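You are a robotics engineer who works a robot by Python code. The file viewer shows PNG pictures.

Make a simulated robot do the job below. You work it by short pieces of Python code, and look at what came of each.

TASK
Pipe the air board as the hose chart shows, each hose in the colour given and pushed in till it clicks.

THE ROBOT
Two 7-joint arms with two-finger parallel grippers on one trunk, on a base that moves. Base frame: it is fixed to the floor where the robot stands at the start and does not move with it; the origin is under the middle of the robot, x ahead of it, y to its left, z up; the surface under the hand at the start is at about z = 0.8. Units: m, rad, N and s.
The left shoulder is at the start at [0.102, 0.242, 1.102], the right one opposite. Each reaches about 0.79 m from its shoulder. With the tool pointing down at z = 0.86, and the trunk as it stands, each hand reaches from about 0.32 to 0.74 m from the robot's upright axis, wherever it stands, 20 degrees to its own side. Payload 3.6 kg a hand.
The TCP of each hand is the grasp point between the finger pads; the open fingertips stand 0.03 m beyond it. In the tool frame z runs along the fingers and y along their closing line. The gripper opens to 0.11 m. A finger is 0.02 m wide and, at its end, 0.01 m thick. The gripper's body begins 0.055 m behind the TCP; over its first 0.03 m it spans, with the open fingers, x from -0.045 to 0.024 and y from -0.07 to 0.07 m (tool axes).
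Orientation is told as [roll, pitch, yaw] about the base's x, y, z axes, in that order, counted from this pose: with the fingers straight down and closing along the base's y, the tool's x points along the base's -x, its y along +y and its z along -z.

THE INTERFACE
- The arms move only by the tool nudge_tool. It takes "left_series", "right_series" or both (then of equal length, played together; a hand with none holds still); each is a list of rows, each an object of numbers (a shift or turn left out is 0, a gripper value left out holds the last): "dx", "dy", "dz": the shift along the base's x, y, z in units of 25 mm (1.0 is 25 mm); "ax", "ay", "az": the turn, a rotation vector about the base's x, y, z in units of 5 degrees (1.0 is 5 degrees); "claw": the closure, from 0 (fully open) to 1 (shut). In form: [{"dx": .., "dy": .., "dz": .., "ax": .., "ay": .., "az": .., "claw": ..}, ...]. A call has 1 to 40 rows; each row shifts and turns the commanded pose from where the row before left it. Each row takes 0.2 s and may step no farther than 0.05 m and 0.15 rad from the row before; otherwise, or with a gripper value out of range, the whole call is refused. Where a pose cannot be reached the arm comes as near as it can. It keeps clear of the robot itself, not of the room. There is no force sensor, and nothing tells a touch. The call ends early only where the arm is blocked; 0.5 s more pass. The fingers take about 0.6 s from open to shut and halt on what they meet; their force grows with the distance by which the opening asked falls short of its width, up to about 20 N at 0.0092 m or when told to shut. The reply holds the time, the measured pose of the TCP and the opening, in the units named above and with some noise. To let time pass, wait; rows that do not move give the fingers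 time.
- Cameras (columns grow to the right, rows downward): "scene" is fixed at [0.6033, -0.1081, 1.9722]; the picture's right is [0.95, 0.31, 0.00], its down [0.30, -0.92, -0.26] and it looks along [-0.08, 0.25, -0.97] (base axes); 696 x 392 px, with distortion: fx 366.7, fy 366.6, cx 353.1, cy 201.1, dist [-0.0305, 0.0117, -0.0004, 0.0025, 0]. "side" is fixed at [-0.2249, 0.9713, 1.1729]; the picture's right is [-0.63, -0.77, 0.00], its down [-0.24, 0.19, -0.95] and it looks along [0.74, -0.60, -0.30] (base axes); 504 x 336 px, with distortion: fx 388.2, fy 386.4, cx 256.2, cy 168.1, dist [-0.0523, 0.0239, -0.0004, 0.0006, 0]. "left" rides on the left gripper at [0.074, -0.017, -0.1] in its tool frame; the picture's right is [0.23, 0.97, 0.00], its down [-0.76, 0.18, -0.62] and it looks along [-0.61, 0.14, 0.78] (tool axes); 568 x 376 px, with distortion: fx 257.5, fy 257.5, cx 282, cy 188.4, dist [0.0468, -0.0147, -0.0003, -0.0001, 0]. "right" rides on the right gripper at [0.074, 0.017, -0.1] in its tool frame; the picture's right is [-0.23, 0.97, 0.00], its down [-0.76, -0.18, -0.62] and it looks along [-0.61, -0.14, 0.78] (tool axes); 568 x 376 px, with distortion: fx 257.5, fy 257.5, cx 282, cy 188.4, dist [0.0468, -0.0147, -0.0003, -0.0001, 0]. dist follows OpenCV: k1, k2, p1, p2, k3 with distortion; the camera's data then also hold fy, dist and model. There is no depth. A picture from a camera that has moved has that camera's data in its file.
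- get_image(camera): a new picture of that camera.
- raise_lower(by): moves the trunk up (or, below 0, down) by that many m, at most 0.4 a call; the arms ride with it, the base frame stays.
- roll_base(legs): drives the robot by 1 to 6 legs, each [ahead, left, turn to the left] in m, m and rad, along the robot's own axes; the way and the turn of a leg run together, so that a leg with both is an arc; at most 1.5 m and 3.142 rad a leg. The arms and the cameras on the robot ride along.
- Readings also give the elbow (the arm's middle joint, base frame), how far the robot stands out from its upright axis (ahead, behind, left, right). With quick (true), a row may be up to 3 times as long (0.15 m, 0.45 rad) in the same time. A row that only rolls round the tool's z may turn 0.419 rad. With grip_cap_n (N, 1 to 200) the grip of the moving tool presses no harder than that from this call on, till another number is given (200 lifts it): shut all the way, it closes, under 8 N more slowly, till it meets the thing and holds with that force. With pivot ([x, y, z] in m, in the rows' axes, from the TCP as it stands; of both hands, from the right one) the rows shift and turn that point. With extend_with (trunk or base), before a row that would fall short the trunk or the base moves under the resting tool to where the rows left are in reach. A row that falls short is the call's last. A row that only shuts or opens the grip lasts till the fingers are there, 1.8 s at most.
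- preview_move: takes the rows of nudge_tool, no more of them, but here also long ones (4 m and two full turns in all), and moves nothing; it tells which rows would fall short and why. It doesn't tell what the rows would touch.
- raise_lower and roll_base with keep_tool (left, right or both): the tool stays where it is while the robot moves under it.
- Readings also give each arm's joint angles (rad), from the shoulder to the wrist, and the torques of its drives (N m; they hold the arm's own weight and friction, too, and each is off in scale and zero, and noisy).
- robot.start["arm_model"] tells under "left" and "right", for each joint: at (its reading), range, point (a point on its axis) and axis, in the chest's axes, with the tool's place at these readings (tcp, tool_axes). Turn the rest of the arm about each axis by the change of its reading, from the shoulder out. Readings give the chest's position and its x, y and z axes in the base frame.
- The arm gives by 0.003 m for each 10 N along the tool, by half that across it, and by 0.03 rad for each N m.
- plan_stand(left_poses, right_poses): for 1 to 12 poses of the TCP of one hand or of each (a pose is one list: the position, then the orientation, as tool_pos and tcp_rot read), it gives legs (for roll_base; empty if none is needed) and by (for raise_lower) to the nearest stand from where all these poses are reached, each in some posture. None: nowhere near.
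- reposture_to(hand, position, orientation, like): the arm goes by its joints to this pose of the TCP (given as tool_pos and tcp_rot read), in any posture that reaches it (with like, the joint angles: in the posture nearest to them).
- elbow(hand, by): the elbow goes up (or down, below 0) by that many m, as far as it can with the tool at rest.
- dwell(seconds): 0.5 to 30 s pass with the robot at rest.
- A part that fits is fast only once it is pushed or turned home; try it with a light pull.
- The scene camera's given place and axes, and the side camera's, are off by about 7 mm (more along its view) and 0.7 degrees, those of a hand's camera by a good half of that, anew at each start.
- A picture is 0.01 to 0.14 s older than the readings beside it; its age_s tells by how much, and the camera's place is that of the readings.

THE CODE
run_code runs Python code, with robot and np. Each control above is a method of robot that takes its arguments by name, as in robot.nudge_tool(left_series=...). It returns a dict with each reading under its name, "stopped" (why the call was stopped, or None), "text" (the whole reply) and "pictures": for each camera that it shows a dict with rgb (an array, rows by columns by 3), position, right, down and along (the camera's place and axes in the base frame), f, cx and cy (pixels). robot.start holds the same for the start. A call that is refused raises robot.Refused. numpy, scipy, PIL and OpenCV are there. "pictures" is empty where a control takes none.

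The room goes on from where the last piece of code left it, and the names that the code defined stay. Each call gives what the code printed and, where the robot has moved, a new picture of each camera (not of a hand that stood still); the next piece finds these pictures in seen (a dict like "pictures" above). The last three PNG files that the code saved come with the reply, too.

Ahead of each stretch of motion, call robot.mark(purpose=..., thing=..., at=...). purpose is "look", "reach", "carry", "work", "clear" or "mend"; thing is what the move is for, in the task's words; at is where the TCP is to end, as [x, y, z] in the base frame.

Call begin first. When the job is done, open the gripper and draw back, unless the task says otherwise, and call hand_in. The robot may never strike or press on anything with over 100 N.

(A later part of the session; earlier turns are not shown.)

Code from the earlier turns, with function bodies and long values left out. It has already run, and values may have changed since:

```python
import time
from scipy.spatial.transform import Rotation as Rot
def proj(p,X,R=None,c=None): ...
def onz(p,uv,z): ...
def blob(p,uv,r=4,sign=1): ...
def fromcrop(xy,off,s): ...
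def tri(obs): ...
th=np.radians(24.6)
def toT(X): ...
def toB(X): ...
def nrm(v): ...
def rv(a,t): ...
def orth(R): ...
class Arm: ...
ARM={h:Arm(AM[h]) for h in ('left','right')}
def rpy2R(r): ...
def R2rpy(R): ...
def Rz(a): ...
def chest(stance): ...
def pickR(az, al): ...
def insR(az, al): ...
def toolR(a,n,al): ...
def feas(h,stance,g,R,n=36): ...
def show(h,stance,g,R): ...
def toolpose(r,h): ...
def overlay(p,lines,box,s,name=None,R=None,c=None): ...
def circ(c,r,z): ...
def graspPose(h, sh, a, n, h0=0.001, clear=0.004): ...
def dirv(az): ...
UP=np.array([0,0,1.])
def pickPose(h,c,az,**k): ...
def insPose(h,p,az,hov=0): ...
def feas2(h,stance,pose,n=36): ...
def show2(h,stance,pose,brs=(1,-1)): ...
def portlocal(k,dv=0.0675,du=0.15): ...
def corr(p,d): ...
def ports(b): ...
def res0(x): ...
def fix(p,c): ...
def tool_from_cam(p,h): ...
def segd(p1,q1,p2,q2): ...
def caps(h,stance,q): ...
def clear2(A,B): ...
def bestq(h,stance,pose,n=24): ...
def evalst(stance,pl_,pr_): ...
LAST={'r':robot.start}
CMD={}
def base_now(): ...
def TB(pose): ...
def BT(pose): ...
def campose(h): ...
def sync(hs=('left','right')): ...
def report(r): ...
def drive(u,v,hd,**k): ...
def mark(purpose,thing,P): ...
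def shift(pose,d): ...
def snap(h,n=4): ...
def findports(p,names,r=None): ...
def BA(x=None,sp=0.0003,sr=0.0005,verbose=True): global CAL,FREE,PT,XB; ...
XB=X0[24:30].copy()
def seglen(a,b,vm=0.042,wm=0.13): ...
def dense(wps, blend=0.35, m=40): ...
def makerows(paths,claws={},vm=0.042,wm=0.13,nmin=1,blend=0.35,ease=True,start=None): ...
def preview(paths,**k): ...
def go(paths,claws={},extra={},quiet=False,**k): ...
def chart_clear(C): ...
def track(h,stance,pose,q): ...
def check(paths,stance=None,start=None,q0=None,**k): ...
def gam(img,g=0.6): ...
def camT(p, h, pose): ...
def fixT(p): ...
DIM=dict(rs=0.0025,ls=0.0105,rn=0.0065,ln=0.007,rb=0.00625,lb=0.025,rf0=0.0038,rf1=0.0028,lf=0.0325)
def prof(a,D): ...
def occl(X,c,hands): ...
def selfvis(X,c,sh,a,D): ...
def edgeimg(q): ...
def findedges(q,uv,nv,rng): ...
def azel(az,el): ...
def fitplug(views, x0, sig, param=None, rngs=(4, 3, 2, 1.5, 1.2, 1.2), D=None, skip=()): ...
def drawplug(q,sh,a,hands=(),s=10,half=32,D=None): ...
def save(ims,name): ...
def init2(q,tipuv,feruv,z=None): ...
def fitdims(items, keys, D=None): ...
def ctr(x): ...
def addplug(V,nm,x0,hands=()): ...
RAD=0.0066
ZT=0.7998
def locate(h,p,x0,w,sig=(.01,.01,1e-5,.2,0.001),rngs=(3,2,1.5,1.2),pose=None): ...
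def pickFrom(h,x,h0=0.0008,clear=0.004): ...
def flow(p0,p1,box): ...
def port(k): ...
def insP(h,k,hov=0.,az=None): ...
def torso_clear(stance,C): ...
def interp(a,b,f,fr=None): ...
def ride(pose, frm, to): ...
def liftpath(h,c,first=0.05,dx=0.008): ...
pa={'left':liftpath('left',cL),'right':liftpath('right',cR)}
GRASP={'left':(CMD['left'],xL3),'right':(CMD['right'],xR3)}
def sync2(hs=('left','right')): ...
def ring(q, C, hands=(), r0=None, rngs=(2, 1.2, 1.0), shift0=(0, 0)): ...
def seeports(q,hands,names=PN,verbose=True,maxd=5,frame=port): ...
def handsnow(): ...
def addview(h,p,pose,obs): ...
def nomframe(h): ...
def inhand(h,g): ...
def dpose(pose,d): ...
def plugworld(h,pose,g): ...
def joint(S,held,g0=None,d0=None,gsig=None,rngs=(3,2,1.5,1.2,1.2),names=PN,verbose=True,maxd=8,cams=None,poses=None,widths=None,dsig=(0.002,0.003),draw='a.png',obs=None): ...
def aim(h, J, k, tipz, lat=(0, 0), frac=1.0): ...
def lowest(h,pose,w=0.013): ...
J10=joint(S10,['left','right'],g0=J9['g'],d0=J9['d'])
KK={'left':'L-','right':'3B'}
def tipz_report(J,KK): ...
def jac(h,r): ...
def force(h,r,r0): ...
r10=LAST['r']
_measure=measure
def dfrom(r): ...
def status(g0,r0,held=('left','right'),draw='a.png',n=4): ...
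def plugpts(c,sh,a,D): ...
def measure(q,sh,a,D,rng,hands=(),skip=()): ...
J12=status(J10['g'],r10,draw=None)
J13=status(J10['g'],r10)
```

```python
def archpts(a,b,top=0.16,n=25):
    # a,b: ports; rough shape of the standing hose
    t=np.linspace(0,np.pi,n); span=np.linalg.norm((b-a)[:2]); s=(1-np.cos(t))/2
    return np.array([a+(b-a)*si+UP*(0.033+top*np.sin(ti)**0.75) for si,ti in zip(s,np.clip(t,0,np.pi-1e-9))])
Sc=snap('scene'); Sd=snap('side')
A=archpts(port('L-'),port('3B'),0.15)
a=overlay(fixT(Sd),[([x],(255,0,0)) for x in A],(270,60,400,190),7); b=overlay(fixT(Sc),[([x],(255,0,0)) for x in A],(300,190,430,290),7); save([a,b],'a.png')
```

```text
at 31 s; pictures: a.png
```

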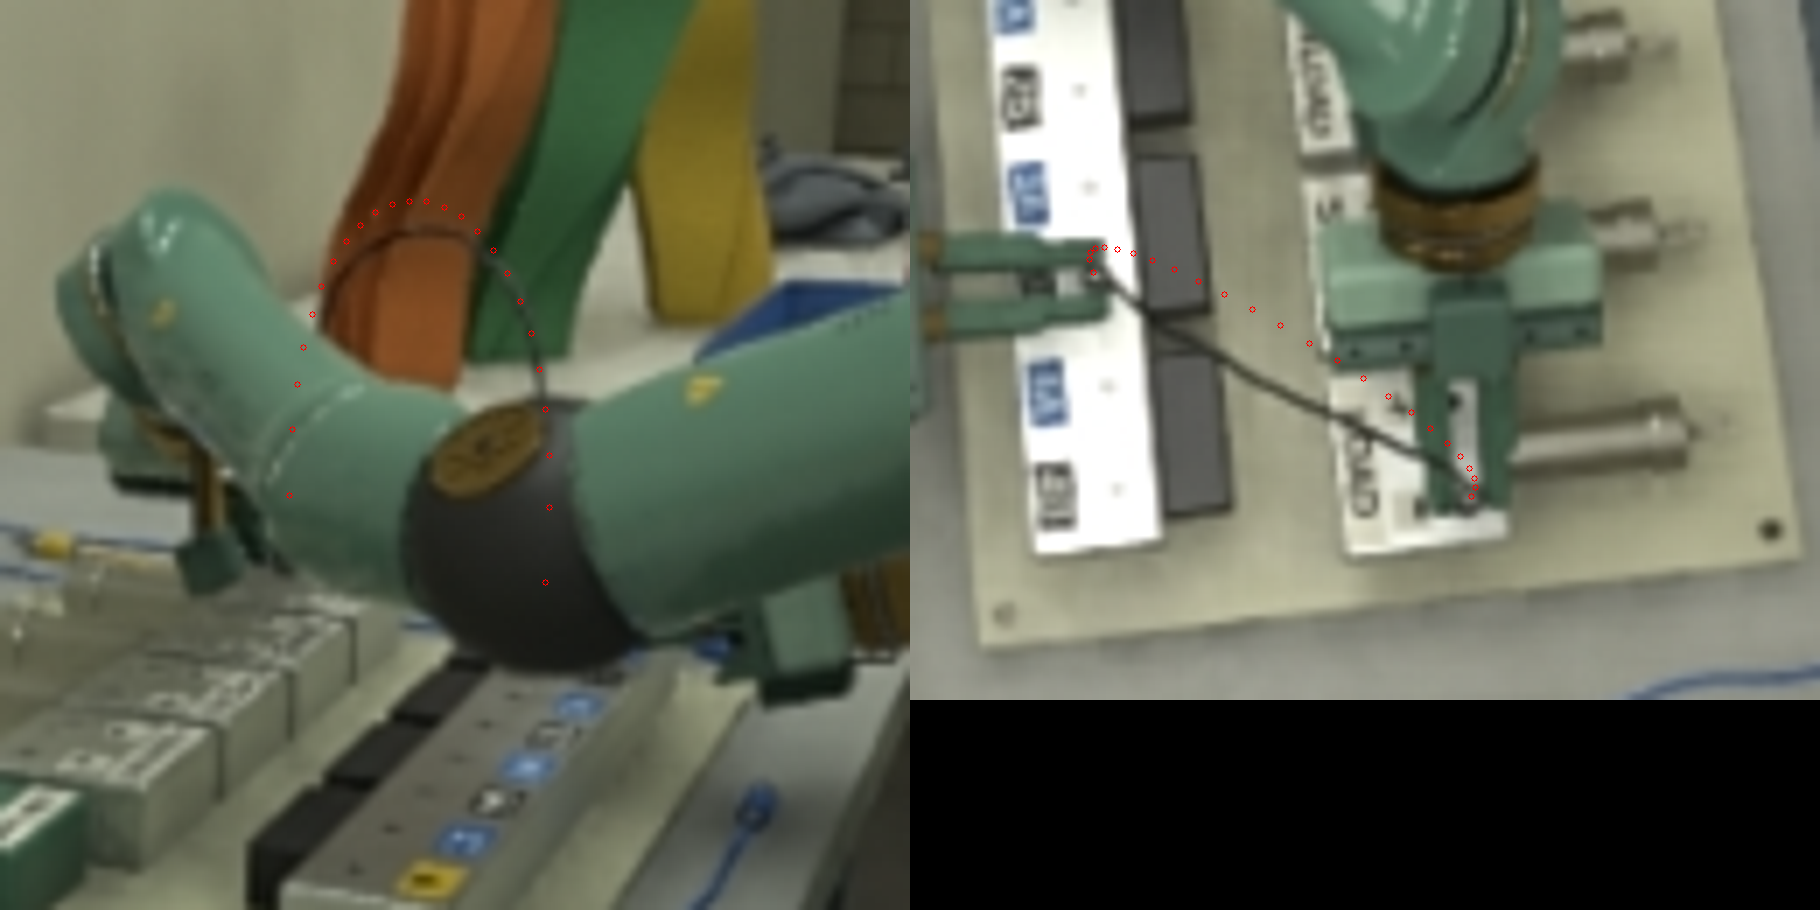

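```python
def track(h,stance,pose,q,W=np.ones(7)):
    cp,cr=chest(stance); Pt=cr.T@(pose[0]-cp); Rt=cr.T@pose[1]; q=q.copy(); A=ARM[h]
    for it in range(30):
        P_,R_,ax,pt=A.fk(q,True); e=np.r_[Pt-P_,Rot.from_matrix(Rt@R_.T).as_rotvec()]
        if np.linalg.norm(e)<1e-4: return q
        Jm=np.r_[np.cross(ax,P_-pt).T,ax.T]*W; dq=W*(Jm.T@np.linalg.solve(Jm@Jm.T+1e-5*np.eye(6),e)); dq*=min(1,0.05/np.abs(dq).max())
        q=np.clip(q+dq,A.lim[:,0],A.lim[:,1])
    return q if np.linalg.norm(e)<3e-3 else None
q={'left':np.array([1.48,0.31,-1.43,0.96,0.9,-1.29,-1.5]),'right':np.array([1.5,-0.08,-1.52,1.37,2.34,-2.18,-1.29])}
print(check(pa,stance=(0.067,-0.402,-22.4),start={h:GRASP[h][0] for h in ARM},q0=q))
print('actual [1.57 0.38 -0.86 1.13 1.99 -1.62 -0.1] [1.63 0.07 -1.52 2.05 0.86 -1.97 -1.03]')
print(toT(LAST['r']['left_elbow']),toT(LAST['r']['right_elbow']))
DONE=[('L-','3B')]
def arch_clear(C):
    if not DONE: return 9
    pts=np.vstack([archpts(port(a),port(b),0.145) for a,b in DONE]); m=9
    for a,b,r in C:
        A=a+(b-a)*np.linspace(0,1,10)[:,None]; m=min(m,np.min(np.linalg.norm(A[:,None]-pts[None],axis=2))-r)
    return m
def marg(h,q): return np.min(np.minimum(q-ARM[h].lim[:,0],ARM[h].lim[:,1]-q))
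def clr(stance,q):
    C={h:caps(h,stance,q[h]) for h in ARM}
    return [clear2(C['left'],C['right']),chart_clear(C['left']),arch_clear(C['left']),arch_clear(C['right']),torso_clear(stance,C['right']),marg('left',q['left']),marg('right',q['right'])]
def check(paths,stance=None,start=None,q0=None,label='',**k):
    stance=base_now() if stance is None else stance; start=start or CMD
    rows,poses=makerows(paths,start=start,**k); q=dict(q0 or {h:np.array(LAST['r'][h+'_joint angles']) for h in ARM})
    N=len(list(poses.values())[0]); out=[]
    for j in range(N):
        for h in poses:
            x=track(h,stance,poses[h][j],q[h])
            if x is None: print('row',j,h,'no ik')
            else: q[h]=x
        out.append(clr(stance,q))
    out=np.array(out); print(label,N,'rows; arms,chart,archL,archR,torso,mL,mR',out.min(0).round(3),'at',out.argmin(0),'end',out[-1].round(3)); return q
def checkdrive(a,b,q,label='drive'):
    out=np.array([clr(np.array(a)+(np.array(b)-np.array(a))*t,q) for t in np.linspace(0,1,15)]); print(label,out.min(0).round(3))
HOSE={'R1':((0.403,-0.347),180,(0.815,-0.338),0),'R2':((0.366,-0.3935),180,(0.777,-0.398),0),'R3':((0.474,-0.435),180,(0.886,-0.442),0)}
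def prepick(nm):
    n,an,f,af=HOSE[nm]; return {'left':shift(pickPose('left',f,af),-0.02*dirv(af)+0.06*UP),'right':shift(pickPose('right',n,an),0.06*UP)}
def plan_to(nm,ST2,zc=1.09,backL=0.04):
    b=base_now(); pre=prepick(nm)
    hi={'left':(np.r_[pre['left'][0][:2]-[backL,0],zc],pre['left'][1]),'right':(np.r_[pre['right'][0][:2],zc],pre['right'][1])}
    c={h:ride(hi[h],ST2,b) for h in ARM}
    w1={'left':shift(CMD['left'],(0,0.04,0.04)),'right':shift(CMD['right'],(-0.045,0,0.025))}
    m={h:interp(w1[h],c[h],0.5,0.25) for h in ARM}; m={h:(np.r_[m[h][0][:2],w1[h][0][2]+0.7*(zc-w1[h][0][2])],m[h][1]) for h in ARM}
    m['left']=shift(m['left'],(0.02,0.02,0))
    p1={h:[w1[h],m[h],c[h]] for h in ARM}; print({h:c[h][0] for h in ARM})
    q=check(p1,label='away'); checkdrive(b,ST2,q); q=check({h:[pre[h],shift(pre[h],(0.02*(h=='left'),0,-0.06))] for h in ARM},stance=ST2,start=hi,q0=q,label='down'); print(q, caps('left',ST2,q['left'])[0][1])
    return p1
p1=plan_to('R3',(0.07,-0.35,-22.4)); p1=plan_to('R1',(0.04,-0.30,-22.4))
```

```text
18 rows; min arm-arm, chart, margin L, R [0.044 0.137 0.658 0.318] at [0 0 9 0]
{'left': array([ 1.5653,  0.3788, -0.8538,  1.1205,  1.9796, -1.6117, -0.1013]), 'right': array([ 1.6316,  0.0646, -1.5119,  2.0408,  0.8598, -1.9664, -1.0392])}
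actual [1.57 0.38 -0.86 1.13 1.99 -1.62 -0.1] [1.63 0.07 -1.52 2.05 0.86 -1.97 -1.03]
[[0.3872 0.1138 0.9612]] [[ 0.1935 -0.4212  0.9805]]
{'left': array([ 0.6569, -0.1512,  1.09  ]), 'right': array([ 0.3278, -0.1444,  1.09  ])}
row 16 right no ik
row 17 right no ik
row 18 right no ik
away 19 rows; arms,chart,archL,archR,torso,mL,mR [0.019 0.125 0.004 0.003 0.012 0.72  0.047] at [18  0  0  0  4 11 15] end [0.019 0.162 0.101 0.135 0.139 0.78  0.047]
drive [0.019 0.092 0.033 0.114 0.139 0.78  0.047]
row 0 right no ik
row 1 right no ik
down 8 rows; arms,chart,archL,archR,torso,mL,mR [ 0.019  0.088 -0.055  0.12   0.139  0.674  0.   ] at [0 6 6 7 0 7 2] end [ 0.032  0.088 -0.051  0.12   0.152  0.674  0.267]
{'left': array([ 1.4676,  0.2728, -1.3544,  0.8569,  0.8686, -1.249 , -1.5985]), 'right': array([ 1.3824, -0.1349, -1.343 ,  1.297 ,  2.335 , -2.4492, -1.1665])} [ 0.5496 -0.2248  1.0069]
{'left': array([ 0.6158, -0.0973,  1.09  ]), 'right': array([ 0.2868, -0.1065,  1.09  ])}
row 16 right no ik
row 17 right no ik
row 18 right no ik
away 19 rows; arms,chart,archL,archR,torso,mL,mR [ 0.028  0.125  0.004  0.003 -0.006  0.581  0.019] at [18  0  0  0  4 16 15] end [0.028 0.202 0.098 0.172 0.105 0.594 0.019]
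drive [0.028 0.105 0.058 0.13  0.105 0.594 0.019]
row 0 right no ik
row 1 right no ik
down 8 rows; arms,chart,archL,archR,torso,mL,mR [ 0.025  0.019 -0.032  0.092  0.105  0.64   0.003] at [0 7 7 3 0 0 2] end [ 0.062  0.019 -0.032  0.093  0.126  0.925  0.221]
{'left': array([ 1.3274,  0.5239, -1.2303,  1.3176,  0.8437, -1.4728, -1.4618]), 'right': array([ 1.2853, -0.1804, -1.3181,  1.43  ,  2.3598, -2.5529, -0.9294])} [ 0.515 -0.091  0.981]
at 31 s; pictures: none, as the robot has not moved
```

```python
ORDER=[('L-','3B'),('L+','3A'),('S-','4B'),('S+','4A'),('U-','1B'),('U+','1A'),('T-','2A'),('T+','2B'),('AIR','P')]
def base_clear(s):
    legs=[(0.36,-0.61),(0.22,-0.85),(0.36,0.51),(0.36,0.55),(0.40,0.72)]
    return min(np.hypot(s[0]-a,s[1]-b) for a,b in legs)-0.28
def search(pl_,pr_,stances,top=5,dz=0):
    res=[]
    for s_ in stances:
        if base_clear(s_)<0.035: continue
        C={}
        for h,p in (('left',pl_),('right',pr_)):
            C[h]=[]
            for so in feas2(h,s_,p,36):
                q=so[1]
                if q[5]>0 or q[0]<0.4 or so[2]<0.12: continue
                c=caps(h,s_,q); sc=min(so[2]*0.15,arch_clear(c),chart_clear(c)+0.01 if h=='left' else 9,(q[3]-0.5)*0.15,min(x[1][2]-x[2] for x in c[:1])-0.90)
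                C[h].append((sc,so[0],q,c))
            C[h]=sorted(C[h],key=lambda x:-x[0])[:6]
        best=None
        for a in C['left']:
            for b in C['right']:
                cc=clear2(a[3],b[3]); sc=min(a[0],b[0],cc+0.015)
                if best is None or sc>best[0]: best=(sc,s_,a[0],b[0],cc,np.degrees(a[1]),np.degrees(b[1]),a[2],b[2],a[3][0][1],b[3][0][1])
        if best: res.append(best)
    res.sort(key=lambda x:-x[0])
    for x in res[:top]: print(round(x[0],3),np.round(x[1],3),'L,R,arms',np.round(x[2:5],3),'sw',np.round(x[5:7]),x[7].round(2),x[8].round(2),'elbows',x[9].round(2),x[10].round(2))
    return res
t0=time.time()
for nm,nd in (('R3',1),('R1',3),('R2',8)):
    DONE=ORDER[:nd]; n,an,f,af=HOSE[nm]; print(nm)
    res=search(pickPose('left',f,af),pickPose('right',n,an),[(u,n[1]+dv,hd) for u in (0.02,0.05,0.08) for dv in (-0.06,-0.02,0.02,0.06,0.1) for hd in (-10,-16,-22,-28)],top=4)
DONE=ORDER[:1]; print(time.time()-t0)
```

```text
R3
0.032 [  0.08   -0.415 -16.   ] L,R,arms [0.032 0.042 0.022] sw [130. -90.] [ 1.84  0.19 -2.28  0.96  1.33 -0.86 -1.39] [ 1.56 -0.12 -1.58  1.35  2.34 -2.04 -1.25] elbows [ 0.55 -0.26  1.1 ] [ 0.42 -0.69  1.03]
0.03 [  0.08   -0.375 -22.   ] L,R,arms [0.03  0.037 0.033] sw [130. -90.] [ 1.87  0.27 -2.3   1.03  1.31 -0.92 -1.28] [ 1.56 -0.16 -1.58  1.31  2.35 -2.1  -1.33] elbows [ 0.57 -0.25  1.1 ] [ 0.39 -0.68  1.03]
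0.029 [  0.08   -0.335 -28.   ] L,R,arms [0.029 0.03  0.041] sw [130. -90.] [ 1.89  0.34 -2.32  1.07  1.31 -0.97 -1.19] [ 1.56 -0.2  -1.58  1.24  2.36 -2.15 -1.43] elbows [ 0.59 -0.24  1.11] [ 0.36 -0.65  1.03]
0.026 [  0.05   -0.375 -22.   ] L,R,arms [0.026 0.027 0.012] sw [130. -90.] [ 1.8   0.2  -2.28  0.78  1.43 -0.83 -1.51] [ 1.57 -0.22 -1.57  1.12  2.36 -2.12 -1.43] elbows [ 0.54 -0.27  1.08] [ 0.36 -0.66  1.03]
R1
0.024 [  0.08   -0.247 -28.   ] L,R,arms [0.024 0.028 0.074] sw [130. -80.] [ 1.99  0.44 -2.36  1.5   1.19 -1.16 -0.84] [ 1.42 -0.07 -1.49  1.62  2.36 -2.3  -1.09] elbows [ 0.59 -0.12  1.14] [ 0.33 -0.6   0.99]
0.022 [  0.08   -0.287 -28.   ] L,R,arms [0.022 0.028 0.073] sw [130. -80.] [ 2.04  0.53 -2.42  1.6   1.12 -1.14 -0.81] [ 1.41 -0.18 -1.51  1.53  2.33 -2.27 -1.07] elbows [ 0.59 -0.13  1.15] [ 0.34 -0.6   0.99]
0.021 [  0.08   -0.327 -22.   ] L,R,arms [0.021 0.028 0.068] sw [130. -80.] [ 2.02  0.48 -2.39  1.57  1.1  -1.08 -0.88] [ 1.41 -0.17 -1.51  1.56  2.31 -2.21 -0.99] elbows [ 0.58 -0.13  1.14] [ 0.38 -0.62  0.99]
0.018 [  0.08   -0.287 -22.   ] L,R,arms [0.018 0.028 0.069] sw [130. -90.] [ 1.98  0.38 -2.34  1.47  1.17 -1.11 -0.91] [ 1.53 -0.05 -1.61  1.66  2.32 -2.03 -1.12] elbows [ 0.58 -0.12  1.13] [ 0.38 -0.62  1.02]
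R2
0.032 [  0.08   -0.294 -28.   ] L,R,arms [0.032 0.055 0.071] sw [ 130. -100.] [ 2.01  0.41 -2.35  1.61  1.21 -1.28 -0.7 ] [ 1.65 -0.03 -1.74  1.78  2.32 -1.85 -1.24] elbows [ 0.59 -0.17  1.14] [ 0.35 -0.66  1.05]
0.03 [  0.08   -0.414 -16.   ] L,R,arms [0.03  0.038 0.067] sw [130. -90.] [ 2.02  0.42 -2.36  1.66  1.07 -1.14 -0.82] [ 1.52 -0.15 -1.64  1.7   2.26 -1.93 -0.93] elbows [ 0.55 -0.18  1.14] [ 0.41 -0.68  1.01]
0.028 [  0.08   -0.374 -22.   ] L,R,arms [0.028 0.039 0.071] sw [130. -90.] [ 2.03  0.47 -2.38  1.7   1.1  -1.21 -0.74] [ 1.52 -0.14 -1.64  1.71  2.29 -1.98 -1.  ] elbows [ 0.58 -0.18  1.15] [ 0.38 -0.68  1.01]
0.028 [  0.08   -0.334 -22.   ] L,R,arms [0.028 0.055 0.071] sw [ 130. -100.] [ 1.99  0.36 -2.33  1.6   1.17 -1.23 -0.76] [ 1.65 -0.03 -1.74  1.81  2.3  -1.8  -1.14] elbows [ 0.58 -0.17  1.14] [ 0.38 -0.67  1.05]
23.72778558731079
at 31 s; pictures: none, as the robot has not moved
```

```python
def qsw(h,stance,pose,sw):
    so=[s for s in feas2(h,stance,pose,72) if s[1][5]<0 and s[1][0]>0.4]
    return min(so,key=lambda s:abs(np.degrees(s[0])-sw))[1]
def swiv(h,stance,q):
    c=caps(h,stance,q); cp,cr=chest(stance); S,E,W=c[0][0],c[0][1],c[1][1]; b=nrm(W-S); d=-cr[:,2]; y=nrm(d-b*(b@d)); e=E-S
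    return np.degrees(np.arctan2(e@np.cross(b,y),e@y))
def trackpath(h,stance,start,path,q):
    _,poses=makerows({h:path},start={h:start})
    for p in poses[h]:
        x=track(h,stance,p,q); q=q if x is None else x
    return q
def hiposes(nm,zl=1.09,zr=1.07,backL=0.04,fr=0.5):
    pre=prepick(nm); Rr=interp(insP('right','3B'),pre['right'],0,fr)[1]
    return {'left':(np.r_[pre['left'][0][:2]-[backL,0],zl],pre['left'][1]),'right':(np.r_[pre['right'][0][:2]-[0.02,0],zr],Rr)}
def downpath(nm,hi):
    pre=prepick(nm); return {'left':[interp(hi['left'],pre['left'],0.5),pre['left']],'right':[interp(hi['right'],pre['right'],0.55,0.45),pre['right']]}
def picks(nm):
    n,an,f,af=HOSE[nm]; return {'left':pickPose('left',f,af),'right':pickPose('right',n,an)}
def liftpaths(start,c,first=0.05):
    out={}
    for h in ARM:
        s=start[h]; o=start['left' if h=='right' else 'right']; w1=(s[0]+nrm(o[0]-s[0])*0.008+UP*first,s[1]); m=interp(w1,c[h],0.45,0.5)
        out[h]=[w1,(np.r_[m[0][:2],w1[0][2]+(c[h][0][2]-w1[0][2])*0.7],m[1]),c[h]]
    return out
def carryposes(kc,km,STp,STi,hov): return {'left':ride(insP('left',kc,hov),STi,STp),'right':ride(insP('right',km,hov),STi,STp)}
def simrest(nm,kc,km,STp,STi,q,hov,start=None):
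    pk=start or picks(nm); c=carryposes(kc,km,STp,STi,hov)
    q=check(liftpaths(pk,c),stance=STp,start=pk,q0=q,label='lift'); checkdrive(STp,STi,q)
    hi={'left':insP('left',kc,hov),'right':insP('right',km,hov)}
    q=check({'left':[insP('left',kc,0)],'right':[insP('right',km,0)]},stance=STi,start=hi,q0=q,label='ins')
    print('ins sw',[round(swiv(h,STi,q[h])) for h in ARM],q['left'].round(2),q['right'].round(2)); return q
nm='R3'; STp=(0.08,-0.375,-22.4); STi=(-0.08,port('3A')[1]+0.085,-22.4); b=base_now()
hi=hiposes(nm); pre=prepick(nm); pk=picks(nm); dp=downpath(nm,hi)
qhiL=trackpath('left',STp,pk['left'],[pre['left'],dp['left'][0],hi['left']],qsw('left',STp,pk['left'],130)); print('qhi',qhiL.round(2))
c={h:ride(hi[h],STp,b) for h in ARM}; print({h:c[h][0] for h in c})
def awaypaths(c,start=None):
    s=start or CMD; w1={'left':shift(s['left'],(0,0.04,0.045)),'right':shift(s['right'],(-0.045,0,0.03))}; out={}
    for h in ARM:
        m=interp(w1[h],c[h],0.5,0.3); m=(np.r_[m[0][:2],w1[h][0][2]+0.7*(c[h][0][2]-w1[h][0][2])],m[1]); out[h]=[w1[h],m,c[h]]
    return out
ap=awaypaths(c)
q=check(ap,label='away'); print([round(swiv(h,b,q[h])) for h in ARM],round(swiv('left',STp,qhiL)),caps('left',b,q['left'])[0][1],caps('left',b,qhiL)[0][1])
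q['left']=qhiL; checkdrive(b,STp,q)
q=check({h:dp[h]+[pk[h]] for h in ARM},stance=STp,start=hi,q0=q,label='down'); print([round(swiv(h,STp,q[h])) for h in ARM],q)
q=simrest(nm,'L+','3A',STp,STi,q,0.21)
```

```text
qhi [ 2.43  0.41 -2.19  1.41  1.79 -1.34 -1.36]
{'left': array([ 0.6468, -0.1263,  1.09  ]), 'right': array([ 0.2978, -0.1195,  1.07  ])}
away 19 rows; arms,chart,archL,archR,torso,mL,mR [ 0.083  0.126  0.003  0.002 -0.017  0.698  0.047] at [ 0  0  0  0  7 14  8] end [0.095 0.172 0.101 0.155 0.036 0.757 0.252]
[71, -89] 127 [0.4169 0.12   1.1063] [0.3733 0.1246 1.2617]
drive [0.092 0.091 0.101 0.121 0.036 0.378 0.252]
down 9 rows; arms,chart,archL,archR,torso,mL,mR [0.032 0.088 0.031 0.12  0.043 0.263 0.165] at [6 7 8 8 0 8 8] end [0.033 0.088 0.031 0.12  0.13  0.263 0.165]
[130, -61] {'left': array([ 1.8727,  0.2806, -2.303 ,  1.0403,  1.3067, -0.9193, -1.2679]), 'right': array([ 1.2622, -0.2166, -1.221 ,  1.2961,  2.372 , -2.6978, -0.9481])}
lift 19 rows; arms,chart,archL,archR,torso,mL,mR [0.031 0.088 0.041 0.118 0.043 0.136 0.005] at [ 0  0  0  1 17 18 12] end [0.072 0.154 0.09  0.175 0.043 0.136 0.33 ]
drive [0.072 0.118 0.057 0.038 0.043 0.136 0.33 ]
ins 7 rows; arms,chart,archL,archR,torso,mL,mR [0.072 0.121 0.023 0.026 0.044 0.16  0.354] at [3 6 2 5 0 0 0] end [0.072 0.121 0.036 0.028 0.074 0.316 0.505]
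ins sw [105, -75] [ 1.77  0.46 -1.86  1.08  2.55 -0.81 -0.73] [ 1.19  0.1  -1.6   1.88  0.27 -1.69 -1.22]
at 31 s; pictures: none, as the robot has not moved
```

```python
def hiposes(nm,zl=1.075,zr=1.065,backL=0.04,fr=0.5,fwdR=0.02):
    pre=prepick(nm); Rr=interp(insP('right','3B'),pre['right'],0,fr)[1]
    return {'left':(np.r_[pre['left'][0][:2]-[backL,0],zl],pre['left'][1]),'right':(np.r_[pre['right'][0][:2]+[fwdR,0],zr],Rr)}
def fkT(h,stance,q):
    cp,cr=chest(stance); P_,R_=ARM[h].fk(q); return cp+cr@P_,cr@R_
def checkjoint(h,stance,q,q1,label=''):
    out=[];tr=[]
    for t in np.linspace(0,1,15):
        qq=dict(q); qq[h]=q[h]+(q1-q[h])*t; out.append(clr(stance,qq)); tr.append(fkT(h,stance,qq[h])[0])
    out=np.array(out); print('joint',h,label,out.min(0).round(3),'at',out.argmin(0),'tcp',np.array(tr)[[0,3,7,11,14]].round(3).tolist()); qq=dict(q); qq[h]=q1; return qq
def retreat(s=None):
    s=s or CMD; return {'left':[shift(s['left'],(0,0.018,0.018)),shift(s['left'],(0,0.05,0.06))],'right':[shift(s['right'],(-0.025,0,0.008)),shift(s['right'],(-0.05,0,0.04))]}
def plancycle(nm,kc,km,STp,STi,swL,swR,hov,**k):
    b=base_now(); hi=hiposes(nm,**k); pre=prepick(nm); pk=picks(nm); dp=downpath(nm,hi); sw={'left':swL,'right':swR}
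    qhi={h:trackpath(h,STp,pk[h],[pre[h],dp[h][0],hi[h]],qsw(h,STp,pk[h],sw[h])) for h in ARM}; c={h:ride(hi[h],STp,b) for h in ARM}
    q=check(retreat(),label='retreat')
    q=checkjoint('left',b,q,qhi['left']); q=checkjoint('right',b,q,qhi['right']); checkdrive(b,STp,q)
    q=check({h:dp[h]+[pk[h]] for h in ARM},stance=STp,start=hi,q0=q,label='down'); print([round(swiv(h,STp,q[h])) for h in ARM],q)
    simrest(nm,kc,km,STp,STi,q,hov)
    return dict(nm=nm,kc=kc,km=km,STp=STp,STi=STi,hov=hov,hi=hi,c=c,qhi=qhi,dp=dp,pre=pre)
PL=plancycle('R3','L+','3A',(0.08,-0.375,-22.4),(-0.08,port('3A')[1]+0.085,-22.4),125,-95,0.2)
```

```text
retreat 3 rows; arms,chart,archL,archR,torso,mL,mR [0.087 0.125 0.002 0.006 0.021 0.816 0.422] at [0 0 0 0 2 0 2] end [0.12  0.14  0.036 0.037 0.021 0.896 0.422]
joint left  [ 0.117  0.14  -0.005  0.037  0.021  0.455  0.422] at [ 2  0  6  0  0 14  0] tcp [[0.595, -0.179, 0.941], [0.582, -0.211, 0.966], [0.585, -0.216, 0.993], [0.615, -0.18, 1.03], [0.647, -0.126, 1.075]]
joint right  [0.057 0.168 0.088 0.012 0.021 0.455 0.383] at [13  0  0  5  0  0 14] tcp [[0.37, -0.14, 0.908], [0.394, -0.15, 0.926], [0.401, -0.153, 0.966], [0.377, -0.14, 1.019], [0.338, -0.119, 1.065]]
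drive [0.058 0.088 0.088 0.086 0.07  0.455 0.383]
down 9 rows; arms,chart,archL,archR,torso,mL,mR [0.034 0.088 0.022 0.12  0.075 0.351 0.232] at [6 7 8 8 0 8 8] end [0.035 0.088 0.022 0.12  0.148 0.351 0.232]
[125, -95] {'left': array([ 1.8381,  0.3075, -2.2146,  1.0398,  1.2668, -0.9664, -1.2867]), 'right': array([ 1.6126, -0.1691, -1.6495,  1.2961,  2.3787, -2.0103, -1.3886])}
lift 18 rows; arms,chart,archL,archR,torso,mL,mR [0.033 0.088 0.032 0.118 0.043 0.219 0.23 ] at [ 0  0  0  0 16 17  0] end [0.072 0.15  0.081 0.171 0.043 0.219 0.47 ]
drive [0.072 0.115 0.05  0.029 0.043 0.219 0.47 ]
ins 6 rows; arms,chart,archL,archR,torso,mL,mR [0.072 0.121 0.023 0.026 0.046 0.245 0.417] at [5 5 1 4 0 0 5] end [0.072 0.121 0.036 0.028 0.074 0.394 0.417]
ins sw [101, -106] [ 1.74  0.47 -1.79  1.08  2.47 -0.84 -0.69] [ 1.6   0.02 -1.97  1.88  0.54 -1.76 -0.74]
at 31 s; pictures: none, as the robot has not moved
```

```python
def retreat(s=None):
    s=s or CMD; return {'left':[shift(s['left'],(0,0.02,0.02)),shift(s['left'],(0.02,0.10,0.12))],'right':[shift(s['right'],(-0.028,0,0.008)),shift(s['right'],(-0.062,0,0.06))]}
PL=plancycle('R3','L+','3A',(0.08,-0.375,-22.4),(-0.08,port('3A')[1]+0.085,-22.4),128,-95,0.2)
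_=preview(retreat())
```

```text
retreat 5 rows; arms,chart,archL,archR,torso,mL,mR [0.088 0.125 0.002 0.007 0.007 0.735 0.355] at [0 0 0 0 4 4 4] end [0.168 0.139 0.079 0.051 0.007 0.735 0.355]
joint left  [0.155 0.139 0.018 0.051 0.007 0.366 0.355] at [ 5  0  6  0  0 14  0] tcp [[0.615, -0.129, 1.001], [0.598, -0.176, 1.013], [0.592, -0.199, 1.023], [0.616, -0.175, 1.042], [0.647, -0.126, 1.075]]
joint right  [0.057 0.168 0.088 0.024 0.007 0.366 0.355] at [14  0  0  6  0  0  0] tcp [[0.358, -0.14, 0.928], [0.383, -0.147, 0.94], [0.392, -0.15, 0.973], [0.372, -0.138, 1.021], [0.338, -0.119, 1.065]]
drive [0.057 0.088 0.088 0.086 0.07  0.366 0.383]
down 9 rows; arms,chart,archL,archR,torso,mL,mR [0.032 0.088 0.031 0.12  0.075 0.263 0.232] at [6 7 8 8 0 8 8] end [0.033 0.088 0.031 0.12  0.148 0.263 0.232]
[130, -95] {'left': array([ 1.8724,  0.2809, -2.3023,  1.0403,  1.3063, -0.9197, -1.268 ]), 'right': array([ 1.6126, -0.1691, -1.6495,  1.2961,  2.3787, -2.0103, -1.3886])}
lift 18 rows; arms,chart,archL,archR,torso,mL,mR [0.031 0.088 0.041 0.118 0.043 0.152 0.23 ] at [ 0  0  0  0 16 17  0] end [0.072 0.151 0.087 0.171 0.043 0.152 0.47 ]
drive [0.072 0.115 0.05  0.029 0.043 0.152 0.47 ]
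ins 6 rows; arms,chart,archL,archR,torso,mL,mR [0.072 0.121 0.023 0.026 0.046 0.178 0.417] at [5 5 1 4 0 0 5] end [0.072 0.121 0.036 0.028 0.074 0.319 0.417]
ins sw [105, -106] [ 1.77  0.46 -1.86  1.08  2.54 -0.81 -0.73] [ 1.6   0.02 -1.97  1.88  0.54 -1.76 -0.74]
5 rows every row is in reach
at 31 s; pictures: scene, side
```

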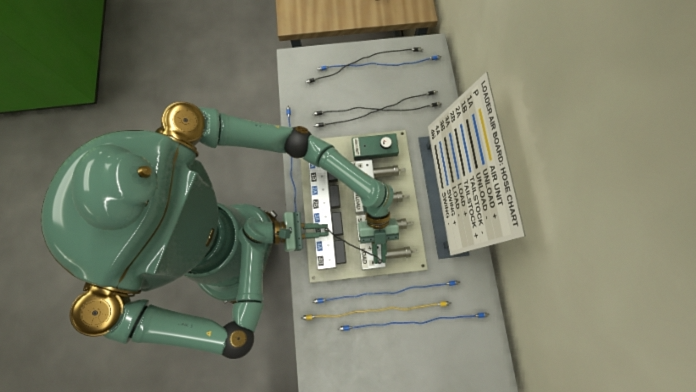

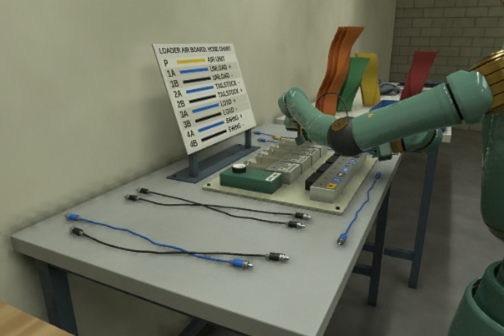

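```python
OPEN=0.70
def release(paths,thing):
    mark('clear',thing,paths['right'][-1][0])
    rows,poses=makerows(paths,vm=0.035)
    r=robot.nudge_tool(**{h+'_series':[{'claw':OPEN}]+rows[h] for h in rows})
    for h in rows: CMD[h]=poses[h][-1]
    report(r)
    if r.get('stopped') or 'short' in r['text']: print(r['text'])
    return r
def repost(h,pose,q):
    Pb,Rb=TB(pose); r=robot.reposture_to(hand=h,position=Pb.tolist(),orientation=R2rpy(Rb).tolist(),like=[float(x) for x in q]); CMD[h]=pose; report(r); return r
r=release(retreat(),'black hose for 3B to LOAD -')
```

```text
t 33.5 base [ -0.083  -0.06  -22.365] chest [0.0329, -0.0812, 1.1076]
  left [ 0.6147 -0.1293  0.9981]  rd-cmd [-0.6 -0.  -2.7] cam-cmd [ 0.6 -0.8  0.1] rot [-0.13 -0.1  -0.14] w 0.0326 q [ 1.4   0.61 -0.72  1.23  2.12 -1.62 -0.26]
  right [ 0.3585 -0.1399  0.9286]  rd-cmd [ 0.6 -0.   0.3] cam-cmd [ 0.8 -0.6  0.4] rot [-0.11  0.14 -0.12] w 0.033 q [ 1.81 -0.02 -2.    2.18  0.86 -2.12 -0.4 ]
at 33 s; pictures: scene, right, left, side
```

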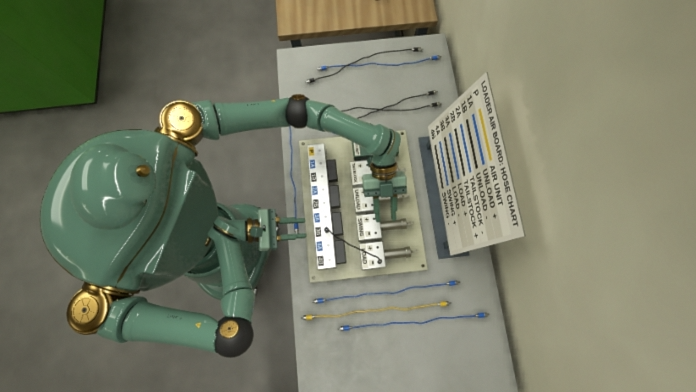

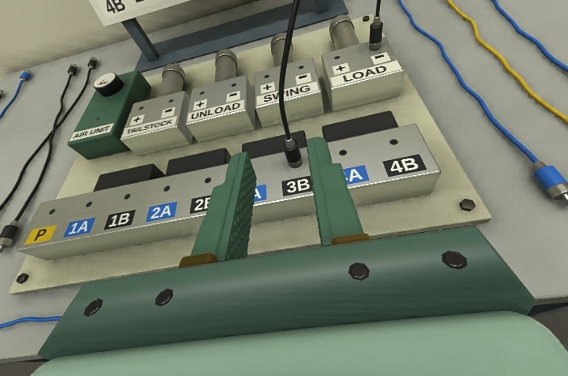

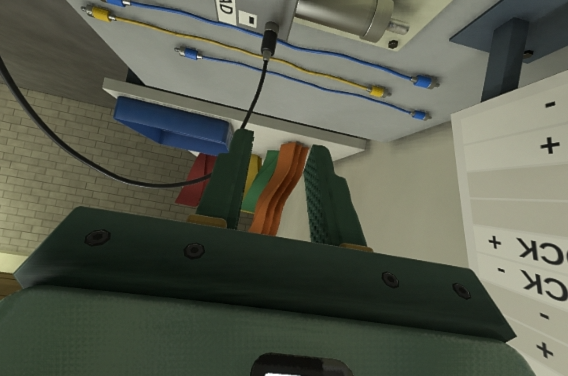

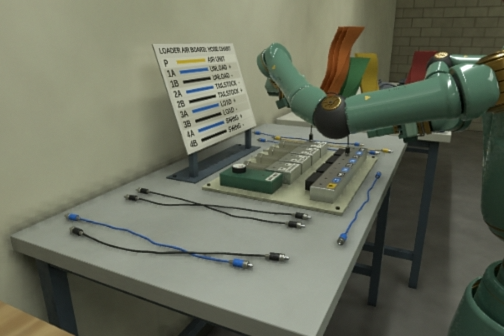

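```python
S15={c:snap(c,6) for c in ARM}; C15=dict(CMD)
J15=joint(S15,[],d0=dfrom(LAST['r']))
ims=[]
for h,k in (('right','3B'),('right','L-'),('left','L-')):
    q=J15['Q'][h]; ims.append(drawplug(q,port(k),-UP,[(J15['pose'][h],0.033)],s=10,half=25))
save(ims,'a.png')
name='blue hose for 3A to LOAD +'
mark('reach',name,PL['pre']['left'][0]); r=repost('left',PL['c']['left'],PL['qhi']['left'])
mark('reach',name,PL['pre']['right'][0]); r=repost('right',PL['c']['right'],PL['qhi']['right'])
print(PL['qhi'])
```

```text
left d [ 0.  -0.4 -1.3 -1.3 -1.7 -2.1] ports [] rms 
  right d [-0.6 -0.6 -0.2 -5.6  0.3 -1.6] ports ['P', '1A', '1B', '2A', '2B', '4B', 'AIR', 'T+', 'T-', 'U+', 'U-', 'S+', 'S-', 'L+'] rms 0.08
  edges {} cost 4.4
t 36.2 base [ -0.083  -0.06  -22.365] chest [0.0326, -0.0814, 1.1101]
  left [ 0.6463 -0.1271  1.076 ]  rd-cmd [-0.6 -0.8  1. ] cam-cmd [-0.4  0.6  0.3] rot [ 0.15  0.13 -0.02] w 0.0326 q [ 2.35  0.43 -2.12  1.43  1.72 -1.39 -1.31]
  right [ 0.3587 -0.1398  0.9286]  rd-cmd [0.8 0.1 0.3] cam-cmd [ 0.9 -0.4  0.4] rot [-0.1   0.06 -0.14] w 0.033 q [ 1.82 -0.03 -2.01  2.17  0.86 -2.11 -0.39]
t 38.2 base [ -0.083  -0.06  -22.365] chest [0.034, -0.0814, 1.1081]
  left [ 0.6477 -0.1267  1.0749]  rd-cmd [ 0.9 -0.5 -0.1] cam-cmd [0.5 0.6 0.6] rot [ 0.02  0.21 -0.08] w 0.0326 q [ 2.37  0.42 -2.14  1.42  1.74 -1.37 -1.32]
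  right [ 0.3383 -0.1188  1.0658]  rd-cmd [0.6 0.6 0.8] cam-cmd [ 0.4 -0.2 -0.2] rot [-0.07  0.06 -0.15] w 0.033 q [ 2.13 -0.   -1.41  1.83  2.13 -1.94 -1.04]
{'left': array([ 2.4095,  0.4121, -2.1995,  1.4286,  1.7522, -1.3245, -1.3329]), 'right': array([ 2.1127, -0.0189, -1.3907,  1.8124,  2.1254, -1.9693, -1.0421])}
at 38 s; pictures: scene, right, left, side, a.png
```

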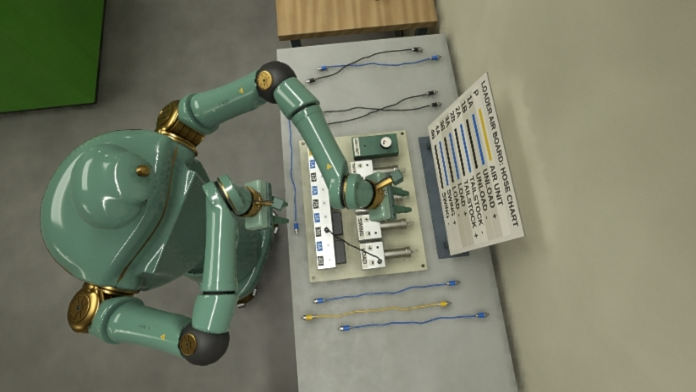

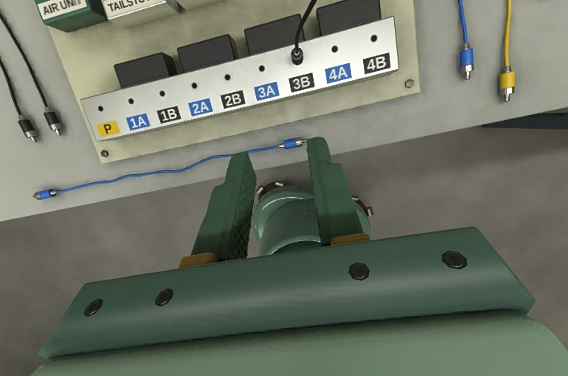

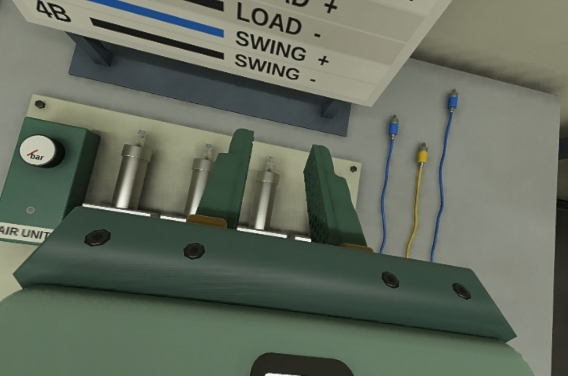

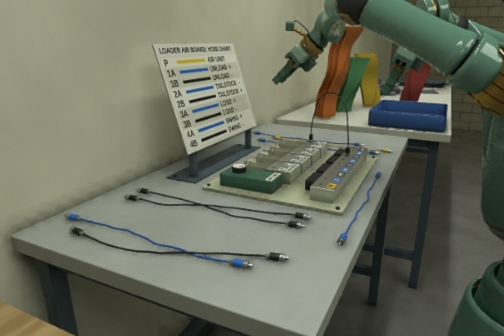

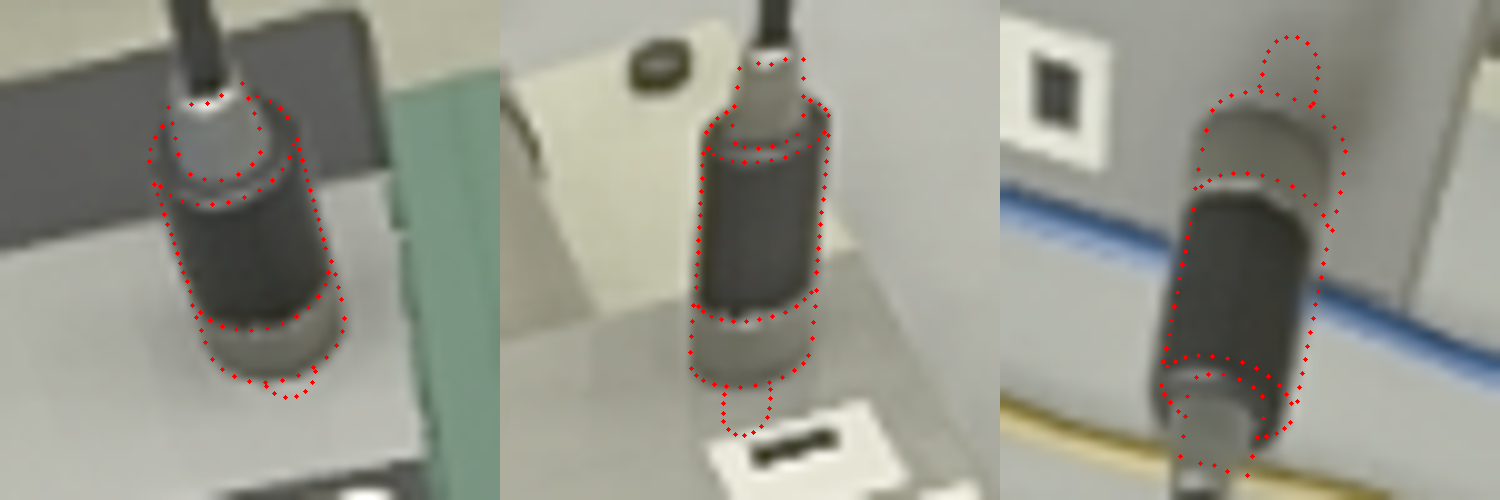

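```python
S16={c:snap(c,6) for c in ARM}
J16=joint(S16,[],d0=dfrom(LAST['r']))
addview('right',S15['right'],dpose(C15['right'],np.array([0.0005,-0.0003,0.0003,-0.002,0.002,-0.002])),J15['OB']['right'])
for h in ARM:
    obs=dict(J16['OB'][h])
    for k in ('s1','s2','s3','s4'):
        uv=proj(J16['Q'][h],toT(FREE[k]))[0]
        if (h=='right')==(k in ('s1','s4')) and 8<uv[0]<560 and 8<uv[1]<200 and h=='left': obs[k]=blob(S16[h],uv,5)
    addview(h,S16[h],dpose(CMD[h],dfrom(LAST['r'])[h]),obs); print(obs)
BA(sp=0.0009,sr=0.0015); BAZ=np.degrees(XB[3]-th)
mark('reach',name,PL['pre']['right'][0])
r=drive(*PL['STp']); sync2()
q=check({h:PL['dp'][h] for h in ARM},label='down'); _=preview({h:PL['dp'][h]+[picks(PL['nm'])[h]] for h in ARM})
```

```text
left d [ 0.7  0.1  0.2  0.9  3.  -0.2] ports [] rms 
  right d [ 1.6 -0.5  0.2 -1.9 -0.3 -2.6] ports ['P', '1A', '1B', '2A', '2B', '3A', '4A', '4B'] rms 0.04
  edges {} cost 0.9
{'s2': array([ 39.9356, 103.8635]), 's3': array([353.0195, 168.4916])}
{'P': array([100.14 , 108.135]), '1A': array([130.5634, 100.8875]), '1B': array([161.824 ,  93.1294]), '2A': array([193.9116,  85.1649]), '2B': array([226.989 ,  76.8944]), '3A': array([261.162 ,  68.0883]), '4A': array([334.2398,  48.6333]), '4B': array([373.4383,  37.9873])}
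cal mm/mrad
 [[  1.47  -0.16  -1.49   2.43  -0.04  -4.45]
 [  1.36  -5.17  -2.64  -3.11   0.21   1.17]
 [ -0.07   2.98   4.7   -5.56   1.28  -6.37]
 [  0.5    1.99   2.43 -13.55  -0.44   6.64]] 
sd [0.32 0.37 0.47 1.81 1.47 1.49 0.36 0.36 0.62 1.06 0.97 1.3 ]
board [[0.4444 0.1295 0.8434]] 24.802446177360597 [0.0673 0.15  ] sd [0.57 0.49 0.58 1.24 0.06 0.07] cost 51.47205872480694
view offsets
 [[-0.47  0.75  0.16 -0.15  0.02 -0.65]
 [ 0.75  0.06 -0.4  -0.05 -0.55 -0.57]
 [ 1.23 -0.85 -0.78  0.56  0.28  0.03]
 [ 0.28  0.05 -0.01  0.04 -0.01  0.49]
 [-0.15  0.08 -0.13 -0.04 -0.14 -0.04]
 [-0.19 -0.52 -0.45  0.32 -0.24  0.09]
 [ 0.62  0.06 -0.86 -0.07  2.56  1.21]
 [ 0.54 -2.76 -0.35  0.44  0.21  0.06]
 [ 1.71 -0.28 -0.77 -2.18 -1.14  0.05]
 [ 0.03  1.06 -0.2   0.66  1.52 -2.31]
 [-0.03  0.2   0.11 -0.25 -0.01  0.06]
 [ 0.18 -0.79 -0.07  0.68  0.15  0.55]]
[(0, 'left', np.float64(0.055734716582598536)), (1, 'right', np.float64(0.1278680752483296)), (2, 'scene', np.float64(0.09101852622299127)), (3, 'side', np.float64(0.07593784976512757)), (4, 'left', np.float64(0.08386958682390798)), (5, 'right', np.float64(0.17308798197857483)), (6, 'left', np.float64(0.03791496622003799)), (7, 'right', np.float64(0.10311794237635225)), (8, 'right', np.float64(0.12916613463970594)), (9, 'left', np.float64(0.00737441203654195)), (10, 'right', np.float64(0.09264951041285564)), (11, 'right', np.float64(0.07746187460548395)), (12, 'left', np.float64(0.07856203101717936)), (13, 'right', np.float64(0.04327723696952313)), ('fing', 'left', [[0.3, -0.5], [0.0, 0.3], [-0.1, -0.2], [-0.5, 1.2]]), ('fing', 'right', [[0.2, -0.8], [1.3, 1.0], [-1.8, -0.7], [-1.5, 1.5]])]
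{'R1f': array([ 0.8154, -0.3373,  0.8032]), 'R1n': array([ 0.4031, -0.3471,  0.8056]), 'R3n': array([ 0.4743, -0.435 ,  0.8058]), 'R4n': array([ 0.4602, -0.491 ,  0.8063]), 's1': array([0.3883, 0.1757, 0.8064]), 's2': array([0.7309, 0.177 , 0.8084]), 's3': array([ 0.7322, -0.2754,  0.809 ]), 's4': array([ 0.3899, -0.2756,  0.8117])}
t 42.7 base [  0.082  -0.37  -22.365] chest [0.3149, -0.305, 1.108]
  left [ 0.8101 -0.4477  1.0755]  rd-cmd [-0.9  0.5 -0.6] cam-cmd [0. 0. 0.] rot [0. 0. 0.] w 0.0326 q [ 2.38  0.42 -2.14  1.42  1.74 -1.37 -1.32]
  right [ 0.5001 -0.4394  1.0651]  rd-cmd [ 0.1 -1.4  0.7] cam-cmd [0. 0. 0.] rot [0. 0. 0.] w 0.033 q [ 2.13 -0.   -1.41  1.83  2.13 -1.94 -1.04]
down 8 rows; arms,chart,archL,archR,torso,mL,mR [0.031 0.089 0.057 0.121 0.073 0.326 0.259] at [7 7 7 7 0 7 7] end [0.031 0.089 0.057 0.121 0.146 0.326 0.259]
9 rows every row is in reach
at 43 s; pictures: scene, right, left, side
```

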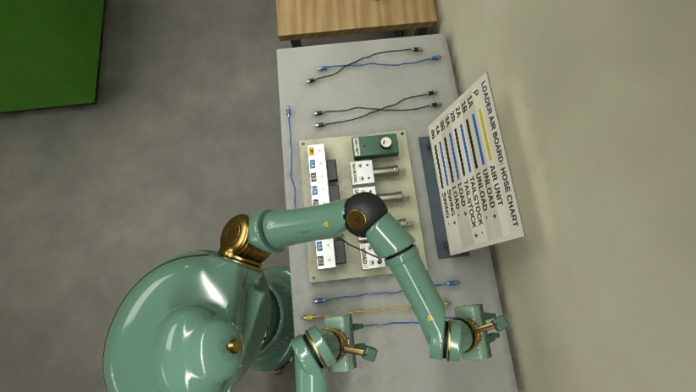

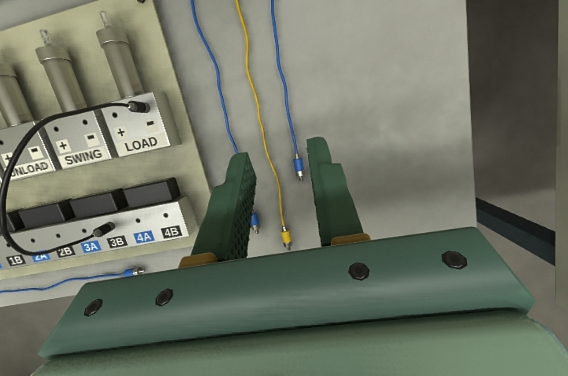

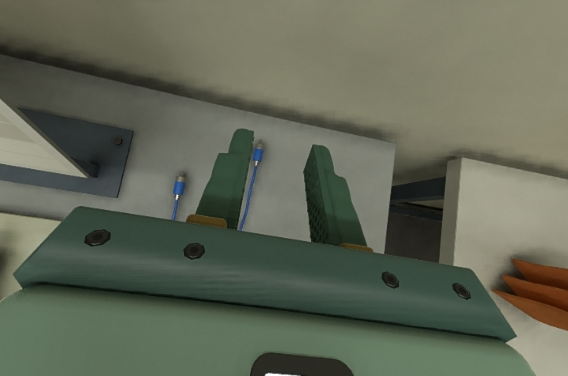

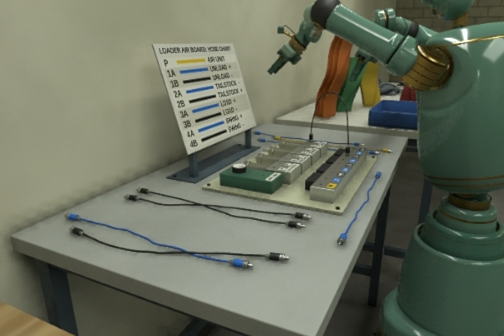

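```python
def x0of(nm,h):
    n,an,f,af=HOSE[nm]; c,az=(f,af) if h=='left' else (n,an); return np.r_[np.array(c)+0.016*dirv(az)[:2],ZT+RAD,np.radians(az),0]
def lookplugs(x0,hs=('left','right'),zs=0.0012,rngs=(5,3,2,1.5,1.2),el=0.001):
    d=dfrom(LAST['r']); out={}; ims=[]
    for h in hs:
        x=np.array(x0[h],float); x[2]=ZT+RAD-0.6*d[h][2]
        out[h],im=locate(h,snap(h,4),x,LAST['r'][h+'_grip_width'],sig=(.01,.01,zs,.2,el),rngs=rngs); ims.append(im)
    save(ims,'a.png'); return out
def pickX(h,x,h0=0.0008,clear=0.0045): return graspPose(h,x[:3],azel(x[3],0),UP,h0=h0,clear=clear)
r=go({h:PL['dp'][h] for h in ARM})
XP=lookplugs({h:x0of('R3',h) for h in ARM})
```

```text
t 44.8 base [  0.082  -0.37  -22.365] chest [0.3139, -0.3029, 1.1071]
  left [ 0.8509 -0.4406  0.8886]  rd-cmd [ 0.7  1.4 -0.5] cam-cmd [0.8 0.8 0.5] rot [ 0.18  0.27 -0.02] w 0.0326 q [ 1.97  0.4  -2.15  1.26  1.32 -1.13 -1.23]
  right [ 0.4821 -0.4355  0.8915]  rd-cmd [ 0.9 -0.5 -0.9] cam-cmd [ 2.  -1.3 -2.5] rot [ 0.21 -0.1   0.2 ] w 0.033 q [ 1.77 -0.16 -1.63  1.35  2.54 -2.04 -1.34]
left plug [ 0.902  -0.4421  0.8069] [-0.6  0. ] sd [ 0.3   0.22  0.97 11.63  1.  ] (np.float64(3.2371964783436837), 80)
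right plug [ 0.4579 -0.4346  0.808 ] [178.7  -0. ] sd [0.55 0.13 0.66 5.79 1.  ] (np.float64(11.420594160448045), 86)
at 45 s; pictures: scene, right, left, side, a.png
```

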